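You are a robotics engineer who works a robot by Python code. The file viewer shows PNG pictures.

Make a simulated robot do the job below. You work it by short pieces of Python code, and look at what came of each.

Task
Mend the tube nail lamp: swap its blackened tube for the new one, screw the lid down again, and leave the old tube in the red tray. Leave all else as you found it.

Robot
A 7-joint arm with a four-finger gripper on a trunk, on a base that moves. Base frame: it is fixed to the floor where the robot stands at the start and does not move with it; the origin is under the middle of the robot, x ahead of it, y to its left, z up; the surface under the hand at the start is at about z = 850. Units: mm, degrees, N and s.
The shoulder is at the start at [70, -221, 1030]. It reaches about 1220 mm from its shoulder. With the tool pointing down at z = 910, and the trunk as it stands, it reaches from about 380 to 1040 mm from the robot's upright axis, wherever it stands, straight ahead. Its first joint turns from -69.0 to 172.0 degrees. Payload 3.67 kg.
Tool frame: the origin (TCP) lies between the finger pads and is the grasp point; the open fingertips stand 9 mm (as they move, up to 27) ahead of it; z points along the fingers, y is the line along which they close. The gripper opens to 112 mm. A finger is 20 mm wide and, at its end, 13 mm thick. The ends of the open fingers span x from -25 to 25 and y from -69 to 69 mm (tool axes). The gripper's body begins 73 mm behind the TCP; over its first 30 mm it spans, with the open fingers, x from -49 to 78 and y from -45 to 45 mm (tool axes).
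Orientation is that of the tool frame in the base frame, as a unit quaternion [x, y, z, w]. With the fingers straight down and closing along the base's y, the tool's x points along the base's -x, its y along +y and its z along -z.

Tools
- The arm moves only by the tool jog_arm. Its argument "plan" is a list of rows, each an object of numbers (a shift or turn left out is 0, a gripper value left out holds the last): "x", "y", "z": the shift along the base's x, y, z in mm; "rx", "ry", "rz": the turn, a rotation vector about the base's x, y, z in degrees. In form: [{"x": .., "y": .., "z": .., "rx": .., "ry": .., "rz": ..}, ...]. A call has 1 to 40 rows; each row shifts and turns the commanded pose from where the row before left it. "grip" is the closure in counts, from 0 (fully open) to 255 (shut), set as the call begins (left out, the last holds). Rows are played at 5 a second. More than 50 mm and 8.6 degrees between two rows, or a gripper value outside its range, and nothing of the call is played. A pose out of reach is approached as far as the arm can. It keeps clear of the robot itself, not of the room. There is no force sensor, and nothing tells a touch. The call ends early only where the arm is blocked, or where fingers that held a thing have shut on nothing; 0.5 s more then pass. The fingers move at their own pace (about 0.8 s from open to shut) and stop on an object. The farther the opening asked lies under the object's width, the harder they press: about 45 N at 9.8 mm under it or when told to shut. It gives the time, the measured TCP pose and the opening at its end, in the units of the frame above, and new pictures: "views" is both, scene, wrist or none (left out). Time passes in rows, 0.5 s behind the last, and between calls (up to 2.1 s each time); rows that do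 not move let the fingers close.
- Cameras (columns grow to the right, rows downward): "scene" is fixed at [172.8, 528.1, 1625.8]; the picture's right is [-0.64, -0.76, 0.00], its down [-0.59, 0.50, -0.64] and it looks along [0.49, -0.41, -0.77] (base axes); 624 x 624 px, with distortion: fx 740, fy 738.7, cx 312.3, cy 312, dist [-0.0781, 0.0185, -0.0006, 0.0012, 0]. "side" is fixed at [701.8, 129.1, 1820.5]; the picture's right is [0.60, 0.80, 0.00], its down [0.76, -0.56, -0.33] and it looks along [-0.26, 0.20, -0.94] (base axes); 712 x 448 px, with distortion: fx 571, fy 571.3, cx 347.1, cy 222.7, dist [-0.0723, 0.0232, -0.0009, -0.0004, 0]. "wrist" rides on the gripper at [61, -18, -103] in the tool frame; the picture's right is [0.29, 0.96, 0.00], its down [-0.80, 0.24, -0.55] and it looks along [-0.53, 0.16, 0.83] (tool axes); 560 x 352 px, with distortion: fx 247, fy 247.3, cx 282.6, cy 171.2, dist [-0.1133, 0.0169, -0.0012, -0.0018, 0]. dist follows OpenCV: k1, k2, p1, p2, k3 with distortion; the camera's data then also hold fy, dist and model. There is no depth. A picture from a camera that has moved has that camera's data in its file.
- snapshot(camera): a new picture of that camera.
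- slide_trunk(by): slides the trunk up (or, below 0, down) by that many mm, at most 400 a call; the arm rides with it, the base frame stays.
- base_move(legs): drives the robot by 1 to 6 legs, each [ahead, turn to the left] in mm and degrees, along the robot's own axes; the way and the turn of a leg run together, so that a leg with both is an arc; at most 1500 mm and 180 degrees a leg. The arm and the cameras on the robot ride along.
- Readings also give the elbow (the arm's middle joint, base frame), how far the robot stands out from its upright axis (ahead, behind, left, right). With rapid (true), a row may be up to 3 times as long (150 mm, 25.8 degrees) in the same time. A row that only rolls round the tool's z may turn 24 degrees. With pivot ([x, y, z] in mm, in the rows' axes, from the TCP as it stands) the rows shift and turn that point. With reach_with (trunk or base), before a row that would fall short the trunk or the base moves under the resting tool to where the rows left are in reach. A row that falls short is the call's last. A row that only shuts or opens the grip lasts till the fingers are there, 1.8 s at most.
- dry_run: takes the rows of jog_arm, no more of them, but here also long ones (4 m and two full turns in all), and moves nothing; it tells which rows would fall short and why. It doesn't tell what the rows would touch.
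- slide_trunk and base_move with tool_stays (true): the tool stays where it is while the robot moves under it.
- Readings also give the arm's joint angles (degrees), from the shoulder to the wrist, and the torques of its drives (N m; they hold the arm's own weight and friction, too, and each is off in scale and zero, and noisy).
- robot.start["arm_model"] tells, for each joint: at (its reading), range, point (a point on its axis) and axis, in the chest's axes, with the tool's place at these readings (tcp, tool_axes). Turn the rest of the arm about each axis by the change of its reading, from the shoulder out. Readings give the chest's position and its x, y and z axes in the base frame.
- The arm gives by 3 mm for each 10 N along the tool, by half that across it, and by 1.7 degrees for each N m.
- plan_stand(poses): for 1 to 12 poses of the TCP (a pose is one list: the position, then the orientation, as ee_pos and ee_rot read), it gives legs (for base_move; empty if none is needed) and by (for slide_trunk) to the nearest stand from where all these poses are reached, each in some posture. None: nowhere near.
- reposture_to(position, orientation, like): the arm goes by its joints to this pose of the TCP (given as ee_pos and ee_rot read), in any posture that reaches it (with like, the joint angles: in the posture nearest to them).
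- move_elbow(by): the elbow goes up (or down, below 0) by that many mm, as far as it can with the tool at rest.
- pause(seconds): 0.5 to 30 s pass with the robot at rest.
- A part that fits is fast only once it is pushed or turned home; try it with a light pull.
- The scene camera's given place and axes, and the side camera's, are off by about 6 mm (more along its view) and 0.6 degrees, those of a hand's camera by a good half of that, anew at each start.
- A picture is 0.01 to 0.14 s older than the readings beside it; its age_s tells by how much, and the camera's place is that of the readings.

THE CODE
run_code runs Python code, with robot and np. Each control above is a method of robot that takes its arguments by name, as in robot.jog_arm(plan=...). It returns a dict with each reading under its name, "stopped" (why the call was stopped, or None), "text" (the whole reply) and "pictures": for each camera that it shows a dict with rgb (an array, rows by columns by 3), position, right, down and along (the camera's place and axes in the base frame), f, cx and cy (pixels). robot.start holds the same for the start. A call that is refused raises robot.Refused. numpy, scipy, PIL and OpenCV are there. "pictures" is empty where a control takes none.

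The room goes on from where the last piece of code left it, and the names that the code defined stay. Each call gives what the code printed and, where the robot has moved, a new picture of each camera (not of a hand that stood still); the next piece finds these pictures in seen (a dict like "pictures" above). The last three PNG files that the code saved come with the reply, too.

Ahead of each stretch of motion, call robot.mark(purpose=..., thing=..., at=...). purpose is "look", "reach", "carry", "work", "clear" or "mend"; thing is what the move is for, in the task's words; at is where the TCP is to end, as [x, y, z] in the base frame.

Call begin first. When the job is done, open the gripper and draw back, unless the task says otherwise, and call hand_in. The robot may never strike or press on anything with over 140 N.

Request:
begin()

```text
The code runs in /workdir/runs/start0.
time: 0.0
ee_pos: [583.8, -203.2, 1018.7]
ee_rot: [0.0, 1.0, 0.0, 0.0]
gripper_width: 112.0
joint angles: [169.4, -6.4, -2.0, 121.3, 8.8, -48.5, -6.6]
joint torques: [18.84, 5.08, -2.22, -14.31, 0.68, 0.08, 0.11]
elbow: [197.3, -162.8, 1531.9]
trunk travel left (down, up): [-478.0, 362.0]
robot x, y, heading: [3.1, -2.1, 0.2]
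stands out: [642.0, 280.0, 300.0, 300.0]
chest position: [-0.4, -0.1, 1029.5]
chest axes: [[1.0, 0.0, -0.0001], [0.0, 1.0, 0.0002], [0.0001, -0.0002, 1.0]]
at 0 s; pictures: scene, wrist, side
```

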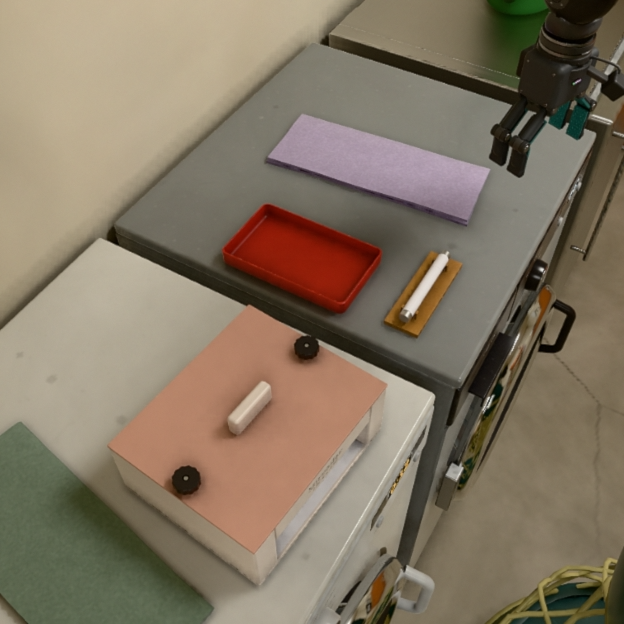

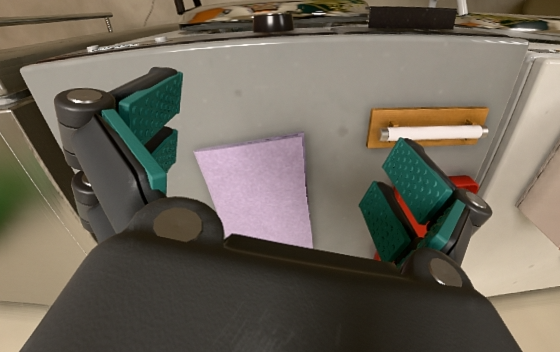

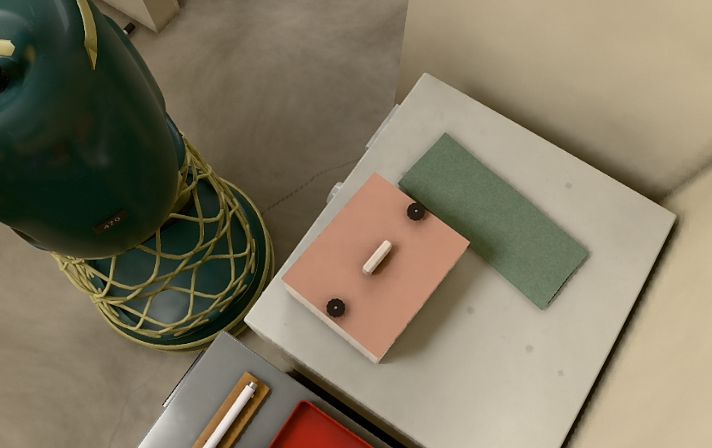

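```python
import cv2, json
from PIL import Image
S=robot.start
print(S.keys())
print(S['text'])
print(S['arm_model'])
for k,p in S['pictures'].items():
    print(k,{a:(b if a!='rgb' else b.shape) for a,b in p.items()})
def crop(p,x0,y0,x1,y1,s,name):
    im=Image.fromarray(np.asarray(p['rgb']).astype('uint8')).crop((x0,y0,x1,y1)).resize((int((x1-x0)*s),int((y1-y0)*s)),Image.BICUBIC)
    im.save(name)
P=S['pictures']
crop(P['scene'],90,280,410,600,3,'a.png')
crop(P['side'],260,150,500,390,4,'b.png')
crop(P['scene'],370,230,490,350,7,'c.png')
```

```text
dict_keys(['stopped', 'text', 'time', 'ee_pos', 'ee_rot', 'gripper_width', 'joint angles', 'joint torques', 'elbow', 'trunk travel left (down, up)', 'robot x, y, heading', 'stands out', 'chest position', 'chest axes', 'pictures', 'arm_model'])
time: 0.0
ee_pos: [583.8, -203.2, 1018.7]
ee_rot: [0.0, 1.0, 0.0, 0.0]
gripper_width: 112.0
joint angles: [169.4, -6.4, -2.0, 121.3, 8.8, -48.5, -6.6]
joint torques: [18.84, 5.08, -2.22, -14.31, 0.68, 0.08, 0.11]
elbow: [197.3, -162.8, 1531.9]
trunk travel left (down, up): [-478.0, 362.0]
robot x, y, heading: [3.1, -2.1, 0.2]
stands out: [642.0, 280.0, 300.0, 300.0]
chest position: [-0.4, -0.1, 1029.5]
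chest axes: [[1.0, 0.0, -0.0001], [0.0, 1.0, 0.0002], [0.0001, -0.0002, 1.0]]
{'at': [169.38, -6.36, -1.95, 121.34, 8.85, -48.52, -6.61], 'range': [[-66.0, 170.0], [-23.0, 147.0], [-147.0, 147.0], [2.0, 144.0], [-164.0, 164.0], [-115.0, 115.0], [-172.0, 172.0]], 'point': [[69.9, -135.9, 0.1], [69.9, -221.2, 0.1], [98.4, -203.9, 152.5], [201.0, -164.7, 501.5], [339.8, -175.2, 426.9], [582.7, -203.5, 210.7], [582.7, -203.6, 155.7]], 'axis': [[0.0, -1.0, 0.0002], [0.9829, 0.0, -0.1842], [0.1831, 0.111, 0.9768], [0.0131, 0.9932, -0.1154], [0.7444, -0.0867, -0.6621], [-0.1156, -0.9933, 0.0001], [0.0003, -0.0002, -1.0]], 'slides': [False, False, False, False, False, False, False], 'tcp': [582.8, -203.6, -10.8], 'tool_axes': [[-1.0, 0.0005, -0.0003], [0.0005, 1.0, -0.0002], [0.0003, -0.0002, -1.0]]}
scene {'position': array([ 172.8,  528.1, 1625.8]), 'right': array([-0.6446, -0.7645,  0.    ]), 'down': array([-0.5886,  0.4963, -0.6382]), 'along': array([ 0.4879, -0.4114, -0.7699]), 'f': 740.0, 'cx': 312.3, 'cy': 312.0, 'fy': 738.7, 'dist': array([-0.0781,  0.0185, -0.0006,  0.0012,  0.    ]), 'model': 'radial', 'age_s': 0.099, 'rgb': (624, 624, 3)}
wrist {'position': array([ 521.3, -221.6, 1122.4]), 'right': array([-0.2866,  0.9581,  0.0012]), 'down': array([0.7974, 0.2379, 0.5546]), 'along': array([ 0.531 ,  0.1599, -0.8321]), 'f': 247.0, 'cx': 282.6, 'cy': 171.2, 'fy': 247.3, 'dist': array([-0.1133,  0.0169, -0.0012, -0.0018,  0.    ]), 'model': 'radial', 'age_s': 0.048, 'rgb': (352, 560, 3)}
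side {'position': array([ 701.8,  129.1, 1820.5]), 'right': array([0.5973, 0.802 , 0.    ]), 'down': array([ 0.7572, -0.5639, -0.3297]), 'along': array([-0.2645,  0.1969, -0.9441]), 'f': 571.0, 'cx': 347.1, 'cy': 222.7, 'fy': 571.3, 'dist': array([-0.0723,  0.0232, -0.0009, -0.0004,  0.    ]), 'model': 'radial', 'age_s': 0.074, 'rgb': (448, 712, 3)}
at 0 s; pictures: a.png, b.png, c.png
```

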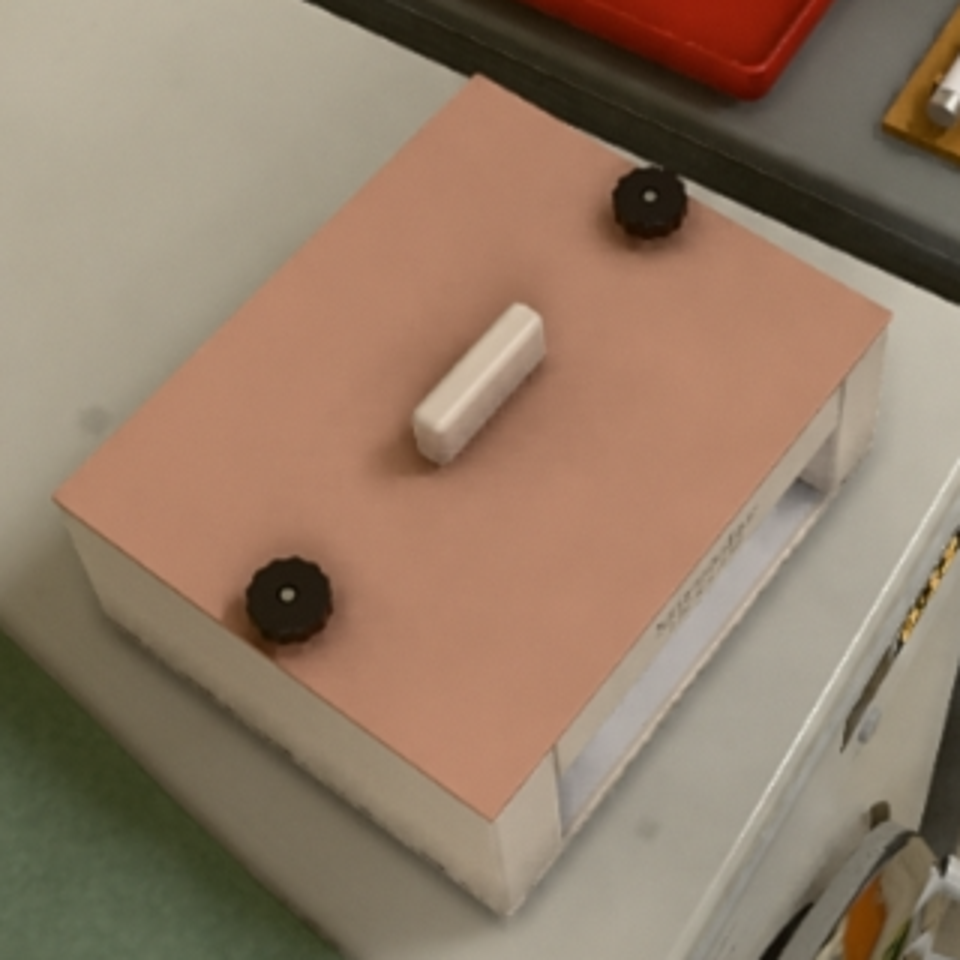

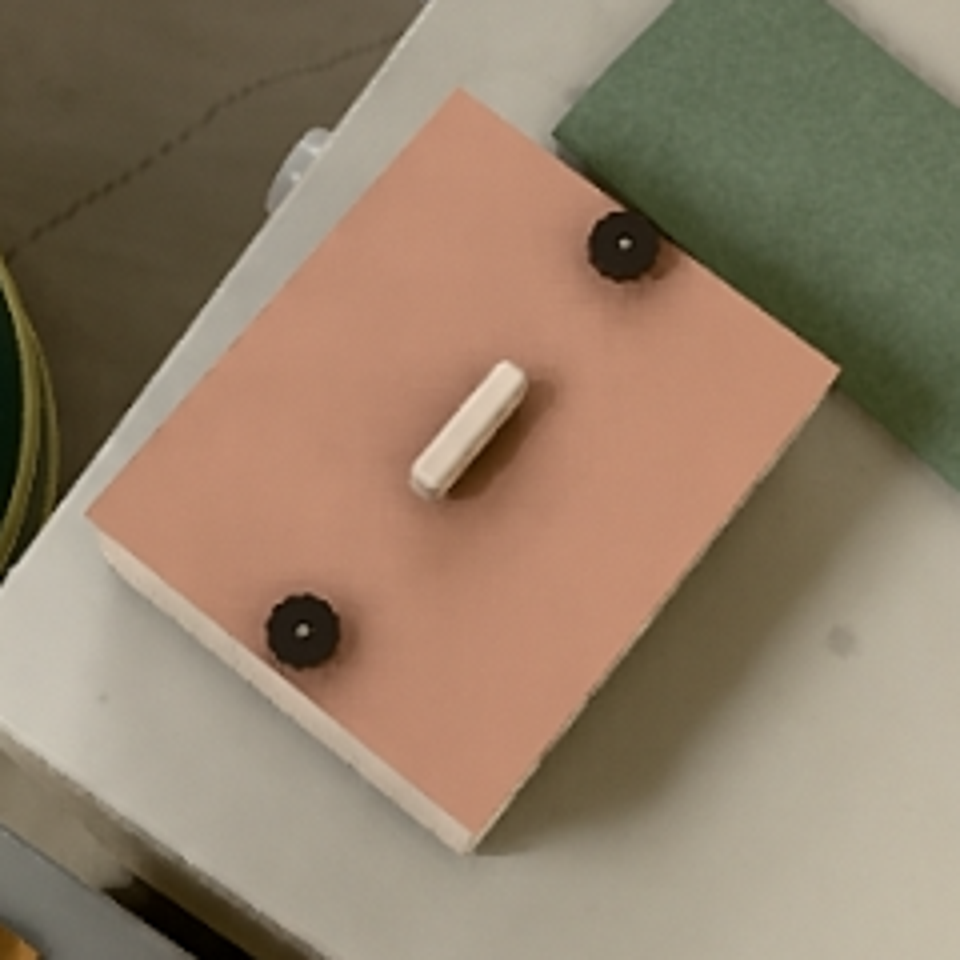

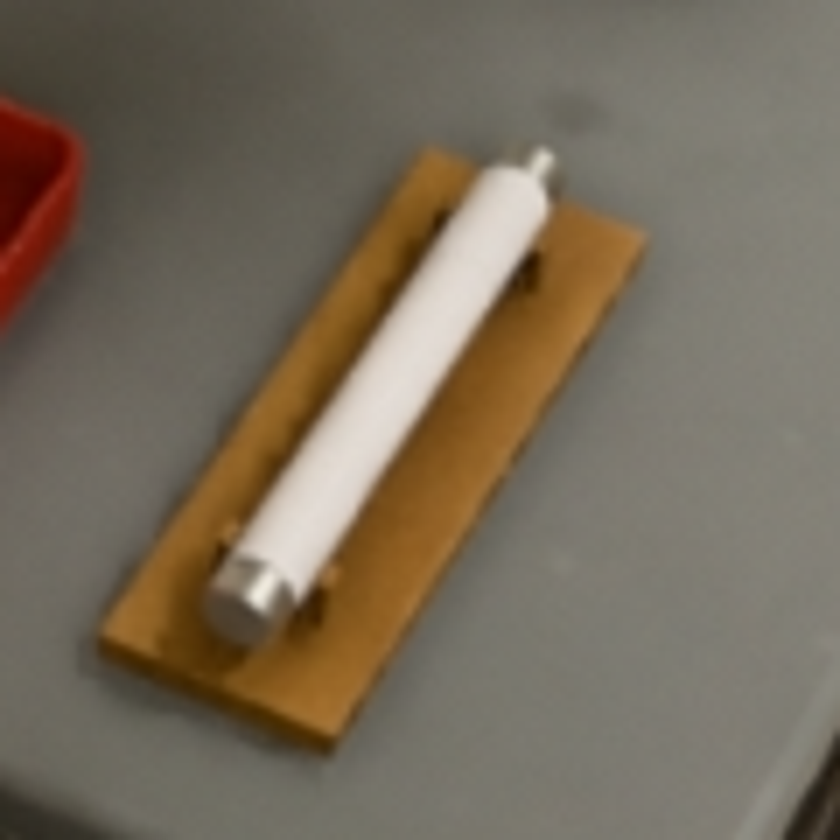

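```python
from scipy.spatial.transform import Rotation as Rot
from scipy.optimize import least_squares
np.set_printoptions(precision=1,suppress=True,linewidth=160)
def Kmat(p): return np.array([[p['f'],0,p['cx']],[0,p.get('fy',p['f']),p['cy']],[0,0,1.]])
def Rm(p): return np.array([p['right'],p['down'],p['along']],float)
def ray(p,uv):
    n=cv2.undistortPointsIter(np.array([[uv]],float),Kmat(p),np.array(p['dist'],float),None,None,(3,100,1e-9))[0,0]
    d=Rm(p).T@np.array([n[0],n[1],1.]); return np.array(p['position'],float),d/np.linalg.norm(d)
def onz(p,uv,z):
    o,d=ray(p,uv); return o+d*(z-o[2])/d[2]
def proj(p,X):
    X=np.atleast_2d(np.array(X,float)); c=(X-p['position'])@Rm(p).T
    u,_=cv2.projectPoints(c,np.zeros(3),np.zeros(3),Kmat(p),np.array(p['dist'],float)); return u[:,0,:]
def tri(obs):
    A=np.zeros((3,3));b=np.zeros(3);rs=[]
    for p,uv in obs:
        o,d=ray(p,uv);M=np.eye(3)-np.outer(d,d);A+=M;b+=M@o;rs.append((o,M))
    X=np.linalg.solve(A,b); return X,[round(float(np.linalg.norm(M@(X-o))),1) for o,M in rs]
def un(uv,x0,y0,s): return ((uv[0]+.5)/s-.5+x0,(uv[1]+.5)/s-.5+y0)
sc=lambda uv:un(uv,90,280,3); sd=lambda uv:un(uv,260,150,4)
pairs={'knobR':(sc((650,197)),sd((302,630))),'knobL':(sc((287,595)),sd((625,243))),
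'c_far_R':(sc((478,73)),sd((474,838))),'c_near_R':(sc((892,316)),sd((85,515))),'c_near_L':(sc((494,820)),sd((460,87))),'c_far_L':(sc((53,497)),sd((841,371))),
'hR':(sc((527,311)),sd((424,484))),'hL':(sc((428,425)),sd((515,368))),
'tablecorner':((434,393),(244,320)),
'card_nearL':(un((335,738),370,230,7),(247,372)),'card_farL':(un((100,637),370,230,7),(271,389)),
'green_nearR':((214,607),(398,183)),'green_farR':((21,422),(544,309))}
for k,(a,b) in pairs.items(): print(k,*tri([(P['scene'],a),(P['side'],b)]))
crop(P['wrist'],350,80,560,220,5,'a.png')
crop(P['side'],160,320,400,448,4,'b.png')
crop(P['scene'],210,100,510,330,3.5,'c.png')
```

```text
knobR [559.3 211.8 964.8] [0.6, 0.6]
knobL [510.6 407.9 964.2] [0.8, 0.8]
c_far_R [658.8 218.1 951.4] [0.6, 0.6]
c_near_R [469.3 171.9 949.3] [0.8, 0.8]
c_near_L [411.7 400.2 950.1] [1.7, 1.7]
c_far_L [601.5 447.4 949.8] [1.2, 1.2]
hR [543.3 281.7 973.6] [0.6, 0.6]
hL [527.5 337.2 975.1] [1.1, 1.1]
tablecorner [465.4  84.5 852. ] [1.3, 1.3]
card_nearL [541.1  40.2 858.9] [2.5, 2.5]
card_farL [587.2  56.9 859. ] [2.3, 2.3]
green_nearR [425.1 449.4 857.4] [1.6, 1.6]
green_farR [757.5 503.7 857.7] [3.5, 3.5]
at 0 s; pictures: a.png, b.png, c.png
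```

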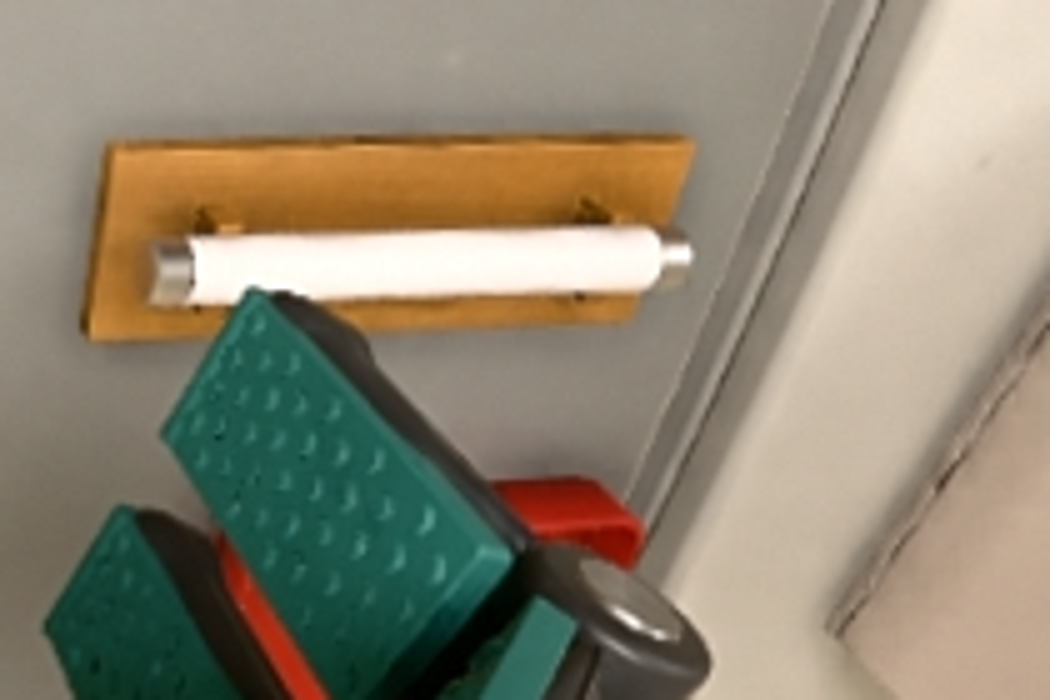

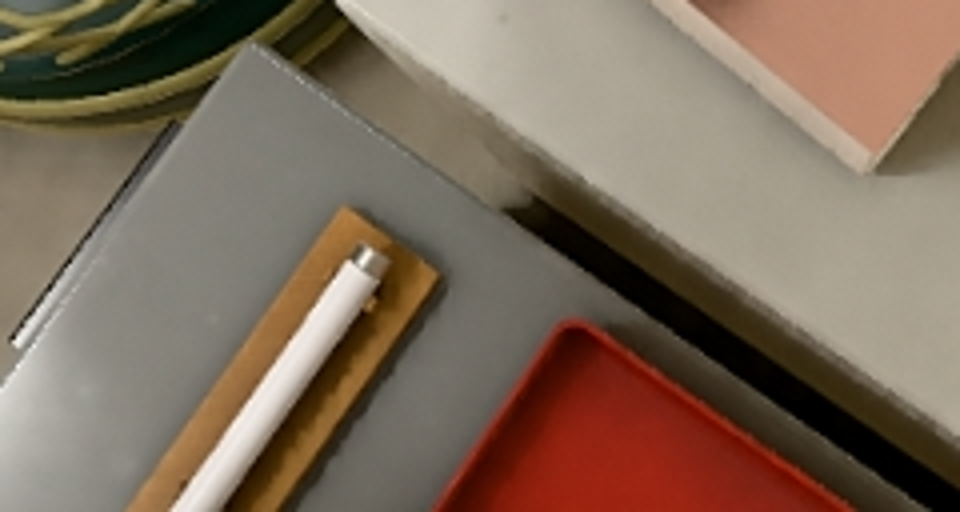

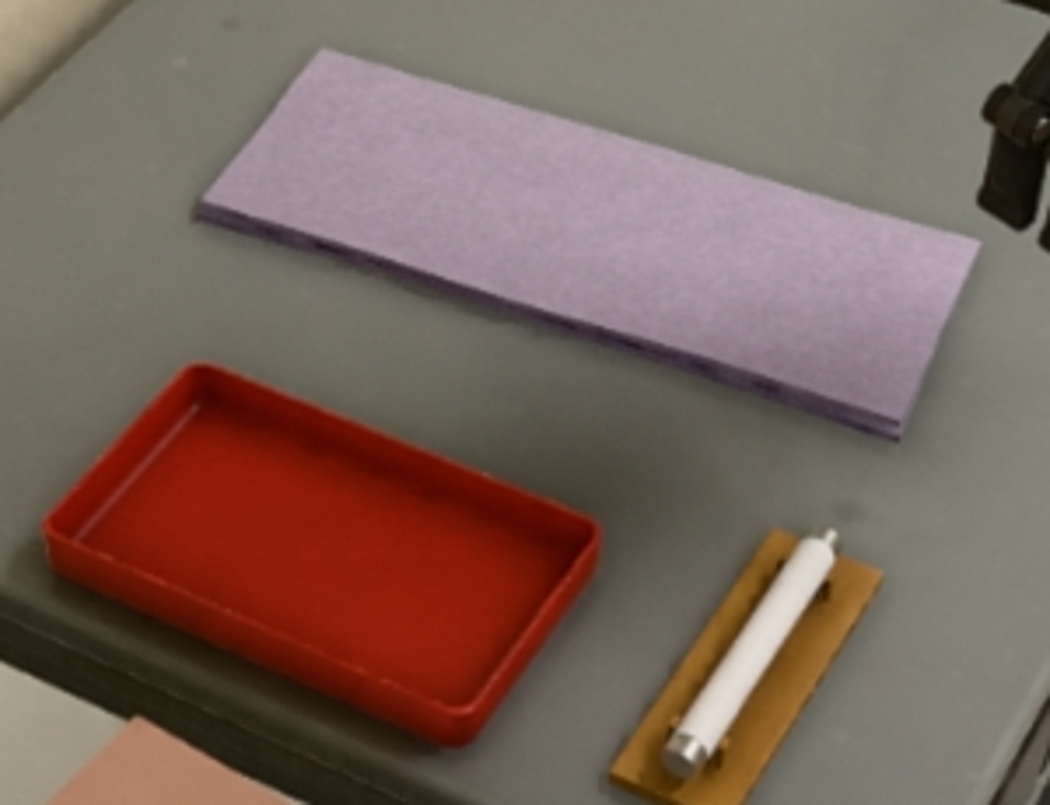

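```python
for k,uv in {'t1':(244,320),'t2':(426,72),'t3':(678,215),'t4':(562,447),'g1':(398,183),'g2':(446,132),'g3':(589,253),'g4':(544,309)}.items(): print(k,onz(P['side'],uv,851))
print('t far R',onz(P['scene'],(101,238),851))
for uv in [(195,362),(605,525),(470,715),(42,527)]: print('tray',onz(P['scene'],un(uv,210,100,3.5),872))
print(tri([(P['scene'],un((466,711),210,100,3.5)),(P['side'],un((570,321),160,320,4))]))
def quat(yaw): return (Rot.from_euler('z',yaw,degrees=True)*Rot.from_quat([0,1,0,0])).as_quat().tolist()
poses=[[559,212,980]+quat(14),[511,408,980]+quat(14),[535,310,900]+quat(104),[535,310,900]+quat(-76),[800,330,900]+quat(104),[580,-20,890]+quat(104),[730,20,890]+quat(14)]
print(robot.plan_stand(poses=poses)['text'])
print(robot.dry_run(plan=[{'x':-25,'y':415,'z':20},{'z':-60}])['text'])
print(robot.dry_run(plan=[{'x':-25,'y':415,'z':20},{'x':-48,'y':196},{'z':-60}])['text'])
```

```text
t1 [466.1  85.4 851. ]
t2 [269.1 647.4 851. ]
t3 [784. 831. 851.]
t4 [944.2 380.4 851. ]
g1 [424.1 452.9 851. ]
g2 [395.9 592.5 851. ]
g3 [734.8 644.  851. ]
g4 [759.7 509.6 851. ]
t far R [977.6 263.  851. ]
tray [859.9  41.5 872. ]
tray [674.4 -25.6 872. ]
tray [634.  84. 872.]
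tray [821.3 150.2 872. ]
(array([633.2,  89.1, 878.8]), [1.6, 1.6])
legs: [[0.0, 63.4], [167.7, 0.0], [0.0, -63.4]]
by: 0.0
every row is in reach
every row is in reach
at 0 s; pictures: scene, wrist, side
```

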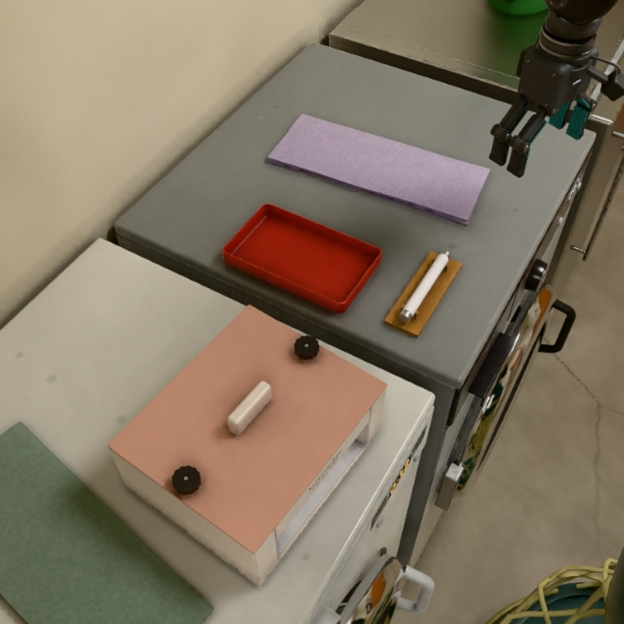

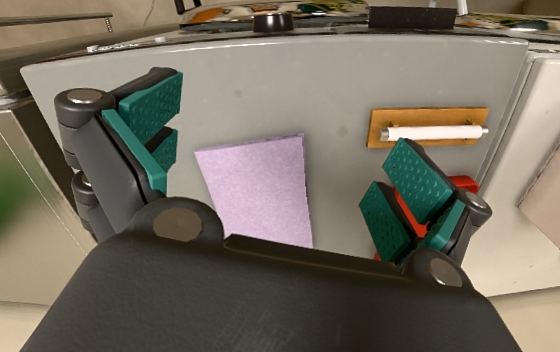

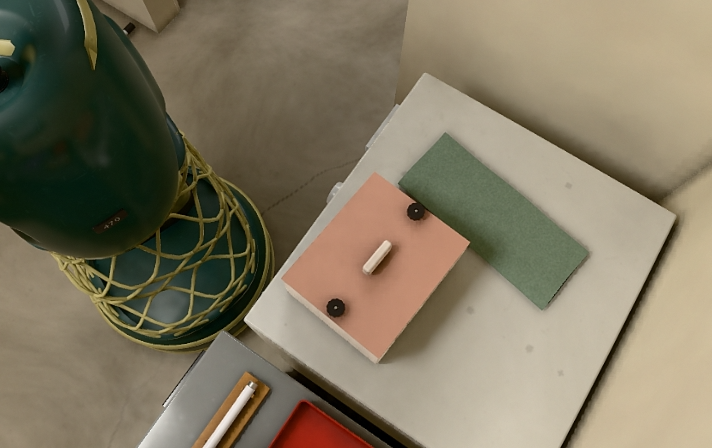

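```python
for p in poses: print(p[:3],robot.plan_stand(poses=[p])['text'].replace('\n',' '))
def dry(pts,start=None):
    cur=np.array(start if start is not None else [583.8,-203.2,1018.7,0.]);rows=[]
    for q in pts:
        q=np.array(q,float);d=q-cur
        n=max(1,int(np.ceil(abs(d[3])/90)))
        for i in range(n): rows.append({'x':d[0]/n,'y':d[1]/n,'z':d[2]/n,'rz':d[3]/n})
        cur=q
    return robot.dry_run(plan=rows)['text']
print(dry([[559,212,1040,-100],[559,212,978,-100],[559,212,978,180]]))
print(dry([[511,408,1040,-100],[511,408,978,-100],[511,408,978,180]]))
for yw in (104,-76):
    print(yw,dry([[535,310,1040,yw],[535,310,900,yw],[535,310,1040,yw],[790,370,1040,yw],[790,370,890,yw]]))
AM=S['arm_model']
def fk(q):
    T=np.eye(4);pts=[]
    for i in range(7):
        a=np.array(AM['axis'][i]);a=a/np.linalg.norm(a);p=np.array(AM['point'][i])
        pts.append(T[:3,:3]@p+T[:3,3])
        R=Rot.from_rotvec(a*np.radians(q[i]-AM['at'][i])).as_matrix();M=np.eye(4);M[:3,:3]=R;M[:3,3]=p-R@p;T=T@M
    return T[:3,:3]@np.array(AM['tcp'])+T[:3,3],T[:3,:3]@np.array(AM['tool_axes']).T,np.array(pts)
def ik(pos,yaw,q0,ch=1029.5):
    Rt=Rot.from_quat(quat(yaw));rg=np.array(AM['range'])
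    def f(q):
        p,R,_=fk(q);return np.r_[p+[0,0,ch]-pos,500*(Rot.from_matrix(R)*Rt.inv()).as_rotvec(),0.01*(q-q0)]
    r=least_squares(f,np.clip(q0,rg[:,0]+.1,rg[:,1]-.1),bounds=(rg[:,0],rg[:,1]));return r.x,np.linalg.norm(r.fun[:6]),fk(r.x)[2][3]+[0,0,ch]
q=np.array(AM['at'])
for p in [[580,-20,900],[559,212,978],[535,310,950],[511,408,978],[790,370,1040],[790,370,890]]:
    q,e,el=ik(np.array(p,float),0,q);print(p,q,round(e,1),el)
```

```text
[559, 212, 980] legs: [] by: 0.0
[511, 408, 980] legs: [[0.0, 15.0]] by: 0.0
[535, 310, 900] legs: [] by: 0.0
[535, 310, 900] legs: [] by: 0.0
[800, 330, 900] legs: [[0.0, 63.4], [167.7, 0.0], [0.0, -63.4]] by: 0.0
[580, -20, 890] legs: [] by: 0.0
[730, 20, 890] legs: [] by: 0.0
every row is in reach
would fall short: row 2, 3, 4 (row 2: the arm would meet the robot's body; short by 29.0 mm and 5.0 degrees; another posture of the arm reaches the last pose; with reach_with the robot looks for a place from which the rows are in reach)
104 every row is in reach
-76 every row is in reach
[580, -20, 900] [161.  -18.1  14.  121.2  20.  -37.3   3.4] 0.0 [ 263.3  -51.  1482.8]
[559, 212, 978] [164.4 -23.   33.7 103.8  12.3 -50.8  31.2] 0.0 [ 225.4    0.8 1475. ]
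[535, 310, 950] [156.1 -23.   44.8  96.7  -2.4 -50.7  50.7] 0.0 [ 283.7    5.8 1447.4]
[511, 408, 978] [147.1 -23.   57.1  85.  -18.8 -59.9  68.3] 0.0 [ 340.2   10.4 1410.5]
[790, 370, 1040] [123.5 -23.   51.8  42.  -31.5 -85.4  51. ] 0.0 [ 472.     8.5 1268.9]
[790, 370, 890] [117.4 -22.6  47.9  50.7 -34.4 -72.9  54. ] 0.0 [ 498.2    3.8 1223.7]
at 0 s; pictures: scene, wrist, side
```

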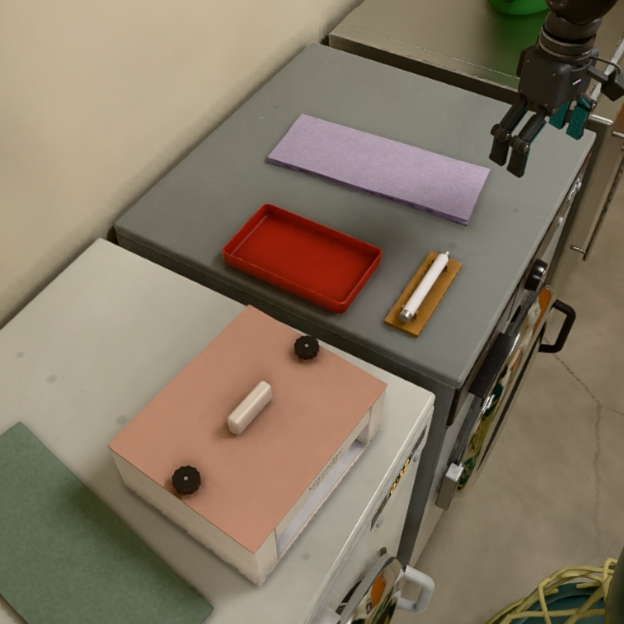

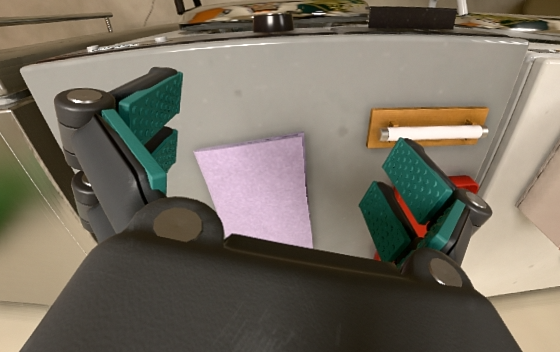

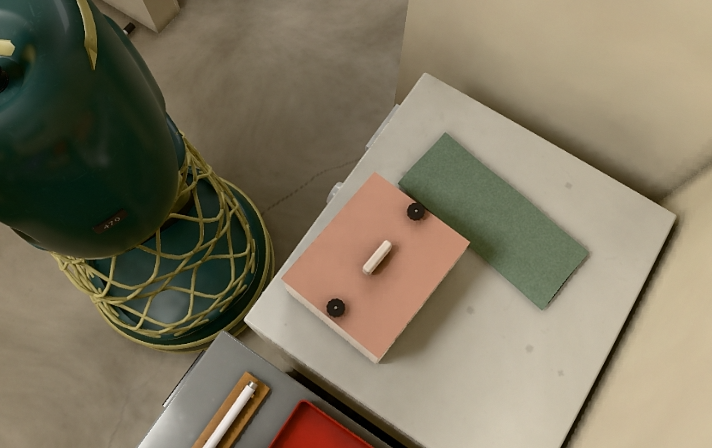

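```python
robot.mark(purpose='reach',thing="the lid's right screw",at=[611,95,1019])
r=robot.base_move(legs=[[0,28]])
print(r['text'])
```

```text
time: 2.2
ee_pos: [611.1, 93.9, 1019.6]
ee_rot: [-0.242, 0.97, -0.001, 0.0]
gripper_width: 112.0
joint angles: [169.4, -6.3, -1.9, 121.4, 8.8, -48.5, -6.6]
joint torques: [18.9, 5.29, -1.6, -14.54, 0.64, 0.18, 0.17]
elbow: [254.0, -52.3, 1529.2]
trunk travel left (down, up): [-478.0, 362.0]
robot x, y, heading: [-1.5, -0.8, 28.0]
stands out: [642.0, 280.0, 300.0, 300.0]
chest position: [-0.1, -0.2, 1029.5]
chest axes: [[0.883, 0.4694, -0.0002], [-0.4694, 0.883, 0.0004], [0.0004, -0.0003, 1.0]]
at 2 s; pictures: scene, wrist, side
```

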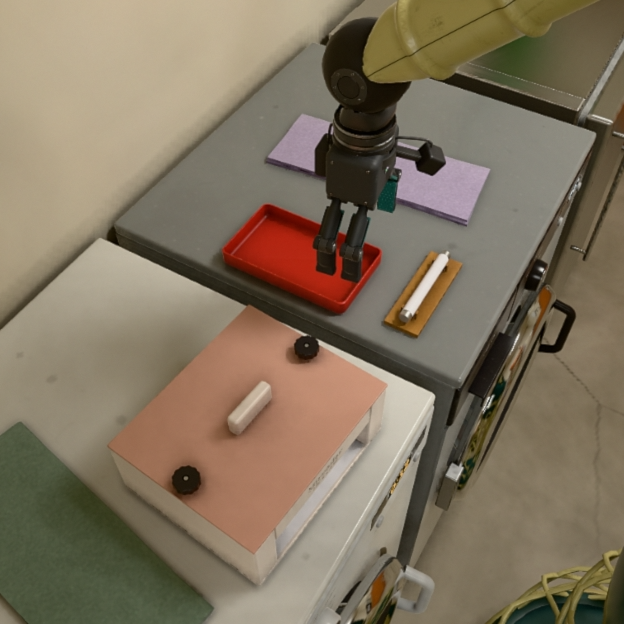

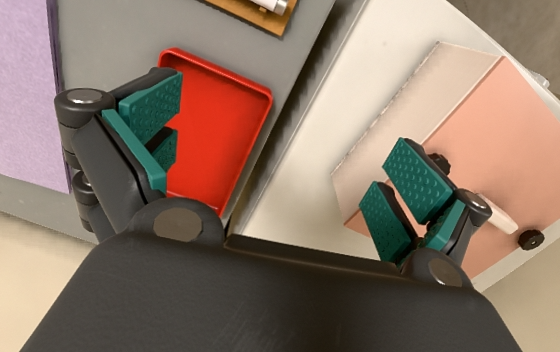

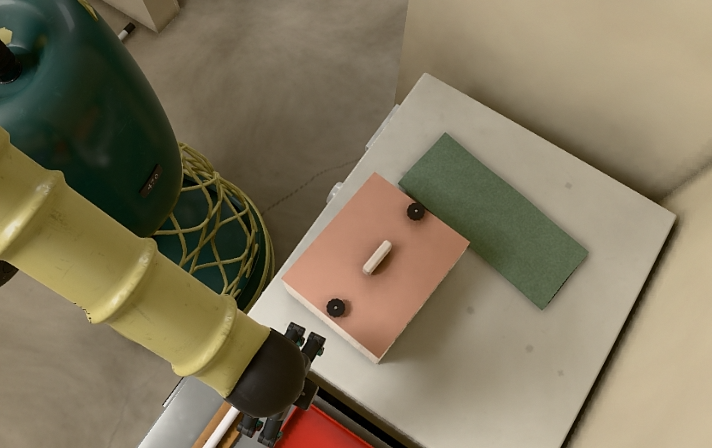

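```python
LOG=[]
def keep(name,r,pics=None):
    LOG.append(dict(name=name,pos=np.array(r['ee_pos']),rot=np.array(r['ee_rot']),w=r['gripper_width'],pics=pics if pics is not None else r['pictures'],q=r['joint angles'],tq=r['joint torques']))
def L(name): return [l for l in LOG if l['name']==name][-1]
keep('start',S); keep('turned',r,dict(seen))
CUR=np.array([611.1,93.9,1019.6,28.0])
def yaw_of(r):
    R=Rot.from_quat(r['ee_rot']).as_matrix(); return np.degrees(np.arctan2(-R[0,1],R[1,1])),np.degrees(R[:2,2])
def show(r):
    y,t=yaw_of(r)
    print('t',r['time'],'pos',r['ee_pos'],'yaw %.1f'%y,'tilt',t,'w',r['gripper_width'],'| cmd',CUR,'| stop',r['stopped']);print('   q',r['joint angles'],'tq',r['joint torques'])
def rows_for(pts,step=35,rstep=8.3):
    cur=CUR.copy();rows=[]
    for q in pts:
        st=q[4] if len(q)>4 else step
        q=np.array(q[:4],float);d=q-cur;dl=np.linalg.norm(d[:3])
        n=max(1,int(np.ceil(dl/st-1e-6)),int(np.ceil(abs(d[3])/rstep-1e-6)))
        rows+=[{'x':d[0]/n,'y':d[1]/n,'z':d[2]/n,'rz':d[3]/n} for i in range(n)];cur=q
    return rows,cur
def go(pts,grip=None,views='none',name=None,step=35,rstep=8.3,pre=0,post=0,**kw):
    global CUR,last
    rows,cur=rows_for(pts,step,rstep);rows=[{'x':0}]*pre+rows+[{'x':0}]*post
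    a=dict(plan=rows,views=views,**kw)
    if grip is not None:a['grip']=int(grip)
    r=robot.jog_arm(**a);CUR=cur;last=r;show(r)
    if r['stopped']: print(r['text'])
    if name: keep(name,r)
    return r
robot.mark(purpose='reach',thing="the lid's right screw",at=[559,212,1012])
r=go([[582,160,1020,-50]],grip=135,views='both',name='a1')
r=go([[559,212,1012,-122]],views='both',name='a2')
crop(L('a1')['pics']['wrist'],0,0,560,352,2,'a.png')
crop(L('a2')['pics']['wrist'],0,0,560,352,2,'b.png')
```

```text
t 4.7 pos [580.8, 159.3, 1019.1] yaw -50.2 tilt [-0.2 -0.1] w 52.4 | cmd [ 582.  160. 1020.  -50.] | stop None
   q [169.5, -12.4, 2.8, 119.7, 15.2, -50.0, 73.5] tq [18.65, 11.12, -3.69, -15.15, 0.56, 0.05, 0.06]
t 7.1 pos [558.9, 211.4, 1009.8] yaw -122.0 tilt [-0.1 -0.2] w 52.4 | cmd [ 559.  212. 1012. -122.] | stop None
   q [168.7, -13.9, 8.5, 117.9, 15.3, -49.7, 151.3] tq [19.16, 13.65, -3.65, -14.13, 0.69, 0.18, 0.13]
at 7 s; pictures: scene, wrist, side, a.png, b.png
```

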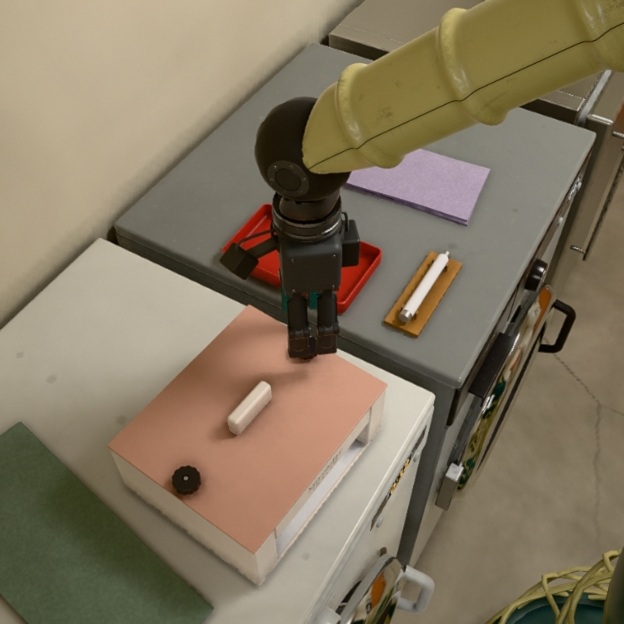

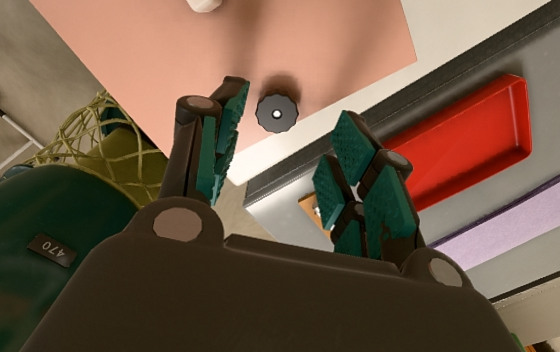

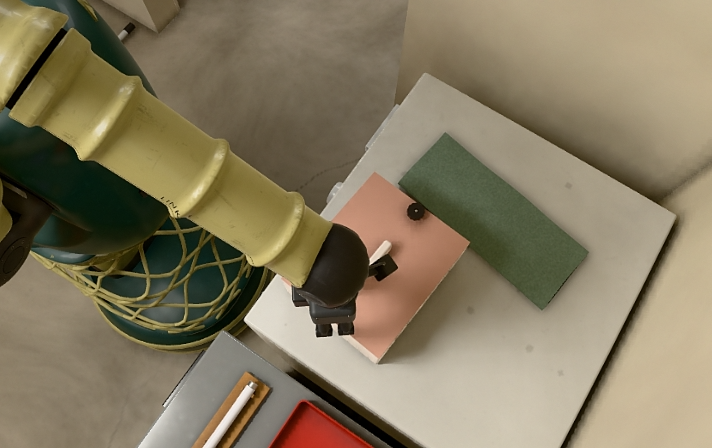

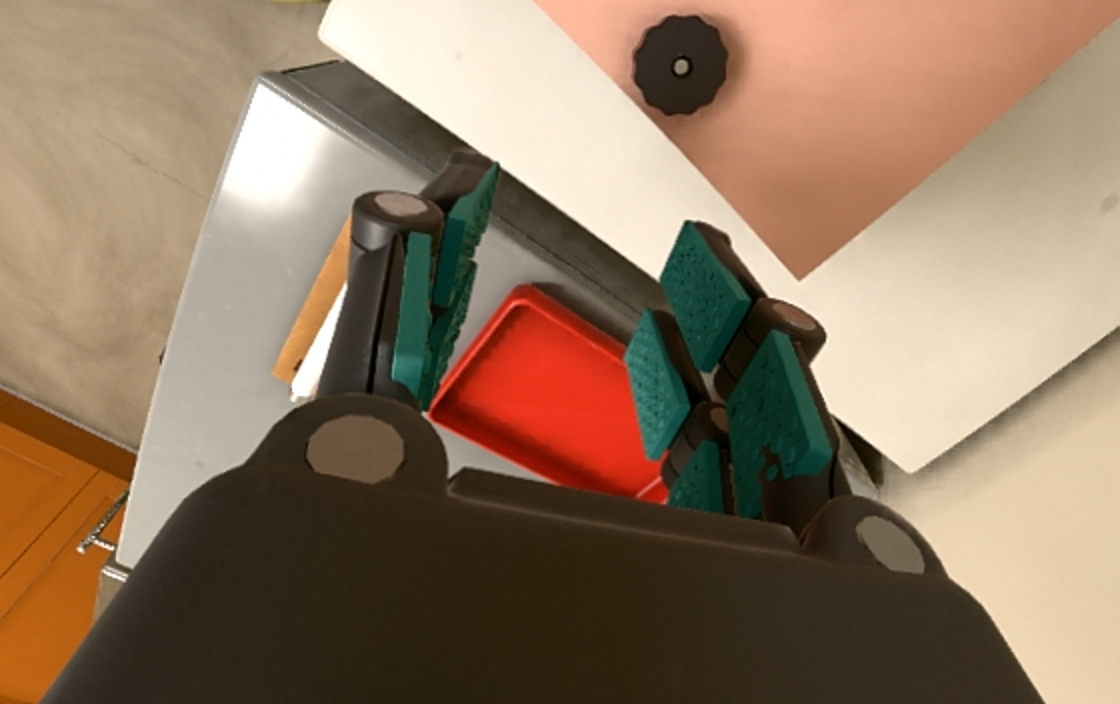

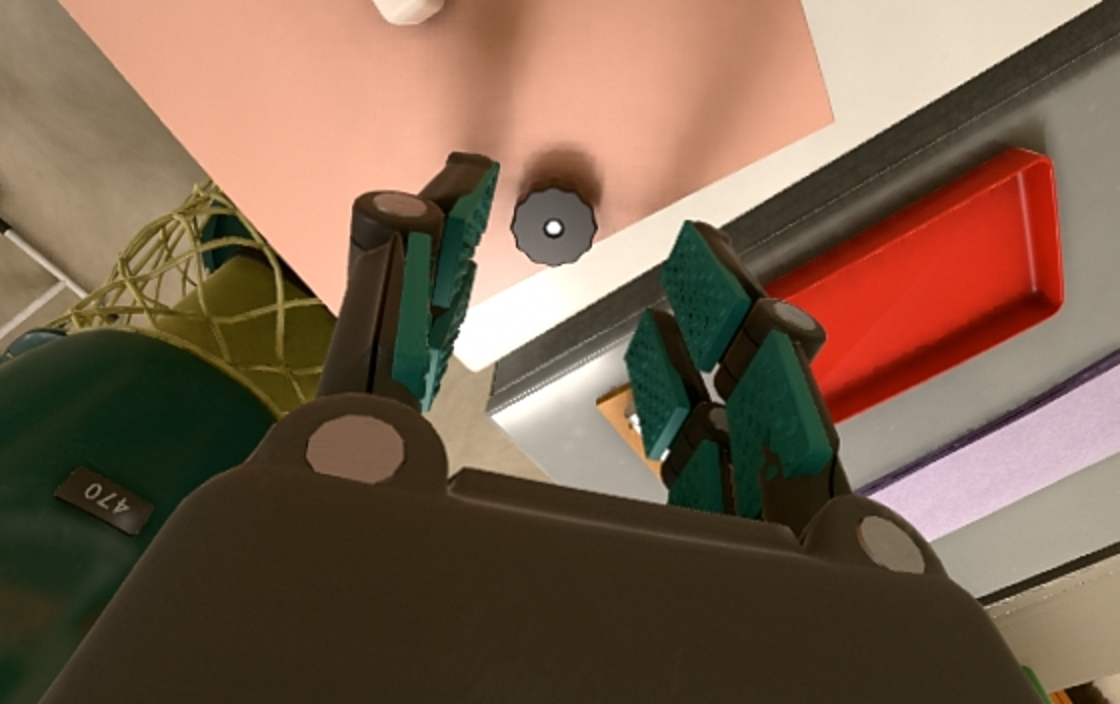

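```python
from PIL import ImageDraw
def grid(items,name,half=12,s=10,cols=5):
    n=len(items);W=2*half*s;rows=(n+cols-1)//cols
    out=Image.new('RGB',(cols*W,rows*W))
    for i,(lab,p,uv) in enumerate(items):
        M=np.array([[1/s,0,uv[0]-(W/2-.5)/s],[0,1/s,uv[1]-(W/2-.5)/s]])
        t=cv2.warpAffine(np.asarray(p['rgb']).astype('uint8'),M,(W,W),flags=cv2.INTER_CUBIC|cv2.WARP_INVERSE_MAP)
        im=Image.fromarray(t);d=ImageDraw.Draw(im);c=W//2
        for a,b in((-25,-6),(6,25)): d.line([c+a,c,c+b,c],fill=(0,255,255));d.line([c,c+a,c,c+b],fill=(0,255,255))
        d.text((3,3),lab,fill=(255,255,0));d.rectangle([0,0,W-1,W-1],outline=(0,0,0))
        out.paste(im,((i%cols)*W,(i//cols)*W))
    out.save(name)
OBS=[('start','scene','sR',sc((650,197))),('start','side','sR',sd((302,630))),('a1','wrist','sR',un((681,66),0,0,2)),('a2','wrist','sR',un((553,228),0,0,2)),
('start','scene','sL',sc((287,595))),('start','side','sL',sd((625,243))),('turned','wrist','sL',(533,239)),
('start','scene','cFR',sc((478,73))),('start','side','cFR',sd((474,838))),('a1','wrist','cFR',un((800,281),0,0,2)),('a2','wrist','cFR',un((834,121),0,0,2)),('turned','wrist','cFR',(343,226)),
('start','scene','cNR',sc((892,316))),('start','side','cNR',sd((85,515))),('turned','wrist','cNR',(504,55)),
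('start','scene','cNL',sc((494,820))),('start','side','cNL',sd((460,87))),('start','scene','cFL',sc((53,497))),('start','side','cFL',sd((841,371))),
('start','scene','kNL',un((335,738),370,230,7)),('start','side','kNL',un((343,205),160,320,4)),('start','wrist','kNL',un((696,141),350,80,5)),('a2','wrist','kNL',un((597,403),0,0,2)),
('start','scene','kFL',un((100,637),370,230,7)),('start','side','kFL',un((440,274),160,320,4)),('start','wrist','kFL',un((634,320),350,80,5)),('turned','wrist','kFL',(281,37)),
('start','scene','kNR',un((650,232),370,230,7)),('start','wrist','kNR',un((110,148),350,80,5)),('a1','wrist','kNR',un((273,376),0,0,2)),
('start','scene','kFR',un((428,145),370,230,7)),('start','wrist','kFR',un((90,341),350,80,5)),
('start','scene','pNL',un((902,425),210,100,3.5)),('start','wrist','pNL',(303,134)),('start','scene','pNR',un((981,242),210,100,3.5)),('start','wrist','pNR',(194,152))]
def showobs(O,name,**k): grid([(f'{i} {a} {c} {f}',L(a)['pics'][c],uv) for i,(a,c,f,uv) in O],name,**k)
E=list(enumerate(OBS))
showobs(E[:20],'a.png',half=10);showobs(E[20:],'b.png',half=10)
crop(L('a1')['pics']['wrist'],305,0,375,70,12,'c.png')
```

```text
at 7 s; pictures: a.png, b.png, c.png
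```

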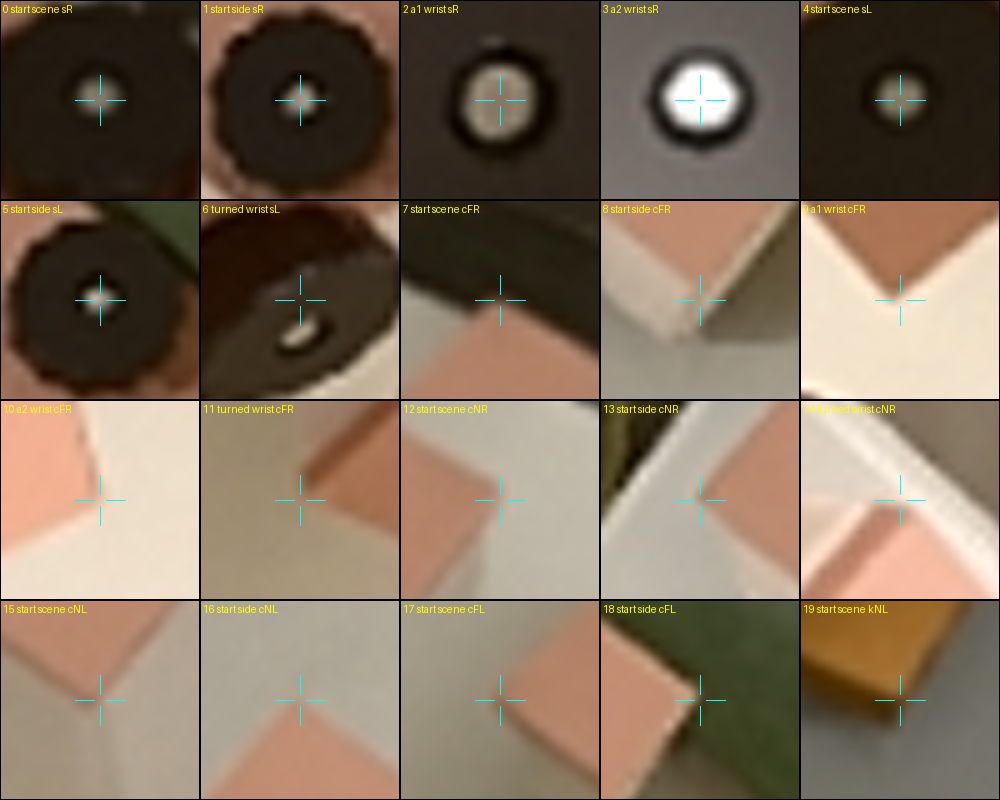

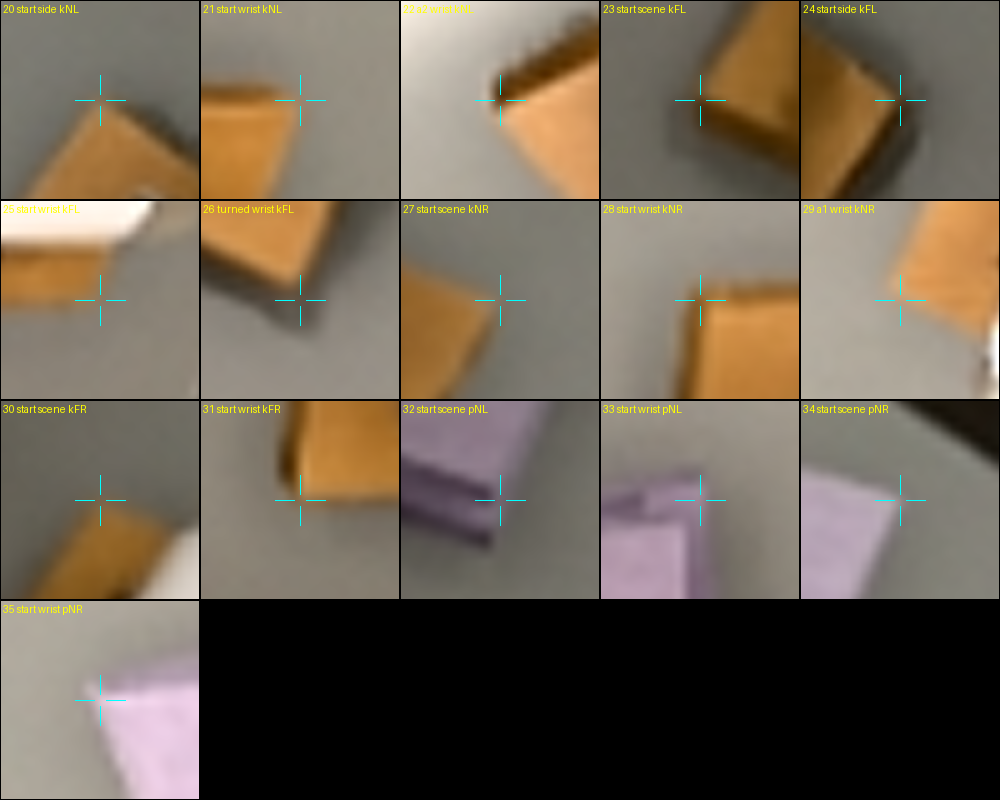

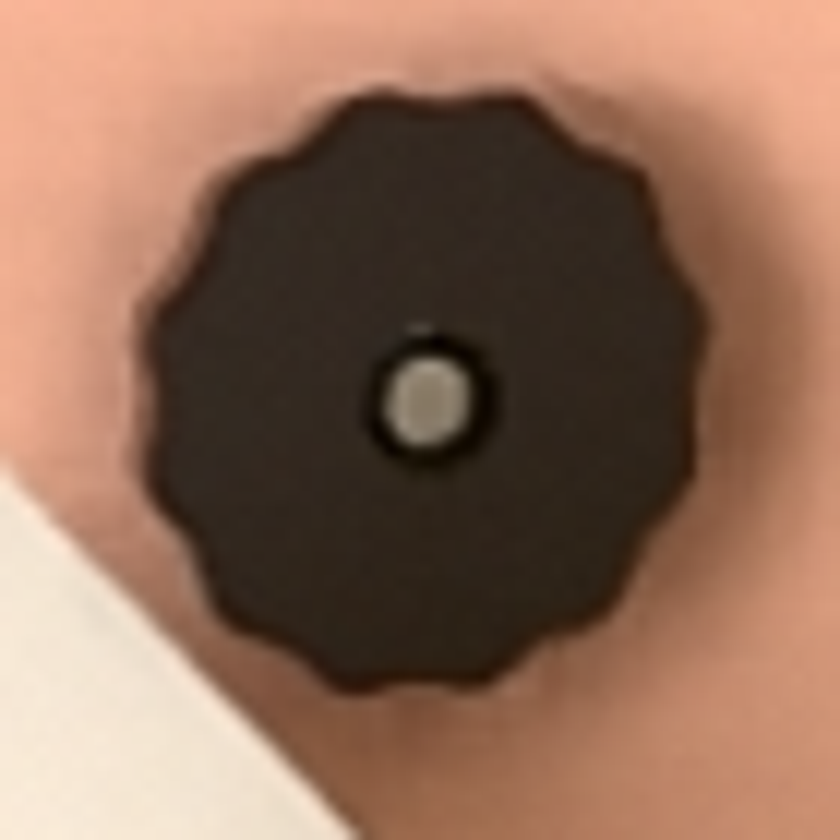

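```python
adj={0:(-2,-4),1:(2,-1),2:(-1,3),3:(1,-3),4:(1,-3),5:(-2,0),6:(0,33),7:(0,-2),8:(2,-2),9:(-3,-1),10:(0,4),11:(3,-4),12:(3,-9),13:(-3,-4),14:(3,6),15:(-3,0),16:(1,0),17:(-2,-3),18:(-2,-3),19:(0,-3),20:(0,2),21:(-1,3),22:(0,10),23:(3,-2),24:(-3,1),25:(-5,3),26:(-2,-10),27:(-2,0),28:(3,6),29:(-10,-6),30:(3,0),31:(-2,2),32:(0,-8),33:(-14,21),34:(0,-2),35:(-8,-4)}
OB=[(a,c,f,np.array(uv)+np.array(adj[i])/10) for i,(a,c,f,uv) in enumerate(OBS)]
for l in LOG:
    p=l['pics']['wrist'];R=Rot.from_quat(l['rot']).as_matrix()
    print(l['name'],R.T@(p['position']-l['pos']),np.round(Rot.from_matrix(R.T@Rm(p).T).as_rotvec(degrees=True),2).tolist())
CAL={c:np.zeros(6) for c in('scene','side','wrist')}
def cor(p,c,cal=None):
    v=(cal or CAL)[c];R=Rm(p).T
    R2=R@Rot.from_rotvec(np.radians(v[3:])).as_matrix();q=dict(p)
    q['position']=np.array(p['position'])+R@v[:3];q['right'],q['down'],q['along']=R2.T;return q
def bundle(OB,extra=None,verbose=True):
    global CAL,PT
    names=sorted({o[2] for o in OB})
    X0=[tri([(L(a)['pics'][c],uv) for a,c,f,uv in OB if f==n])[0] for n in names]
    def unpack(x): return {c:x[6*i:6*i+6] for i,c in enumerate(('scene','side','wrist'))},{n:x[18+3*i:21+3*i] for i,n in enumerate(names)}
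    def f(x):
        cal,pt=unpack(x);res=[]
        for a,c,n,uv in OB: res+=list((proj(cor(L(a)['pics'][c],c,cal),pt[n])[0]-uv)/(0.25 if n[0]=='s' else 0.45))
        for c in cal: res+=list(cal[c]/(np.array([2,2,3,.25,.25,.25]) if c=='wrist' else np.array([4,4,7,.4,.4,.4])))
        if extra: res+=list(extra(pt,cal))
        return np.array(res)
    s=least_squares(f,np.r_[np.zeros(18),np.ravel(X0)],loss='soft_l1',f_scale=1.5)
    CAL,PT=unpack(s.x);sg=np.sqrt(np.diag(np.linalg.inv(s.jac.T@s.jac)));_,sp=unpack(sg)
    for c in CAL: print(c,np.round(CAL[c],2).tolist())
    for n in names: print(n,PT[n],'+-',sp[n])
    if verbose: print([(o[0],o[1],o[2],np.round(s.fun[2*i:2*i+2],1).tolist()) for i,o in enumerate(OB) if np.abs(s.fun[2*i:2*i+2]).max()>1.8],'rms',np.sqrt(np.mean(s.fun**2)))
def ex(pt,cal):
    r=[(pt['sR'][2]-pt['sL'][2])/.2,(pt['pNL'][2]-pt['pNR'][2])/.5]
    for n in('cNR','cNL','cFL'): r.append((pt[n][2]-pt['cFR'][2])/.2)
    for n in('kNR','kNL','kFL'): r.append((pt[n][2]-pt['kFR'][2])/.2)
    return r
bundle(OB,ex)
```

```text
start [  62.5  -18.4 -103.7] [-28.95, -21.47, 71.12]
turned [  62.9  -18.5 -100.4] [-29.03, -21.26, 71.08]
a1 [  63.4  -17.6 -102.4] [-28.88, -21.57, 71.07]
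a2 [  61.2  -19.5 -102.8] [-29.02, -21.35, 71.01]
scene [0.85, 6.38, 0.25, -0.19, -0.19, -0.35]
side [1.95, -1.61, 6.92, 0.25, -0.17, -0.4]
wrist [-2.23, 1.08, -1.23, -0.6, 0.31, -0.04]
cFL [594.2 452.9 945.6] +- [0.8 1.1 2.6]
cFR [653.3 224.8 945.6] +- [0.3 0.3 2.6]
cNL [405.1 404.3 945.6] +- [0.9 1.  2.6]
cNR [464.3 175.9 945.5] +- [0.6 0.5 2.6]
kFL [581.2  62.5 856.1] +- [0.4 0.5 2.6]
kFR [632.1 -78.1 856. ] +- [0.6 0.7 2.6]
kNL [535.4  45.7 856. ] +- [0.5 0.5 2.6]
kNR [585.8 -95.5 856. ] +- [0.5 0.6 2.6]
pNL [ 640.1 -163.2  858.1] +- [0.9 0.7 2.9]
pNR [ 699.3 -284.8  857.7] +- [1.2 1.  3. ]
sL [503.9 412.7 960.1] +- [0.5 0.9 2.6]
sR [554.3 217.5 960.2] +- [0.3 0.2 2.6]
[('a1', 'wrist', 'cFR', [-3.8, 0.2]), ('start', 'scene', 'pNR', [2.0, -1.5])] rms 0.7870717336292312
at 7 s; pictures: none, as the robot has not moved
```

```python
crop(L('start')['pics']['wrist'],345,125,475,275,7,'a.png')
crop(L('turned')['pics']['wrist'],95,55,215,195,7,'b.png')
crop(L('a2')['pics']['wrist'],195,65,395,245,5.5,'c.png')
```

```text
at 7 s; pictures: a.png, b.png, c.png
```

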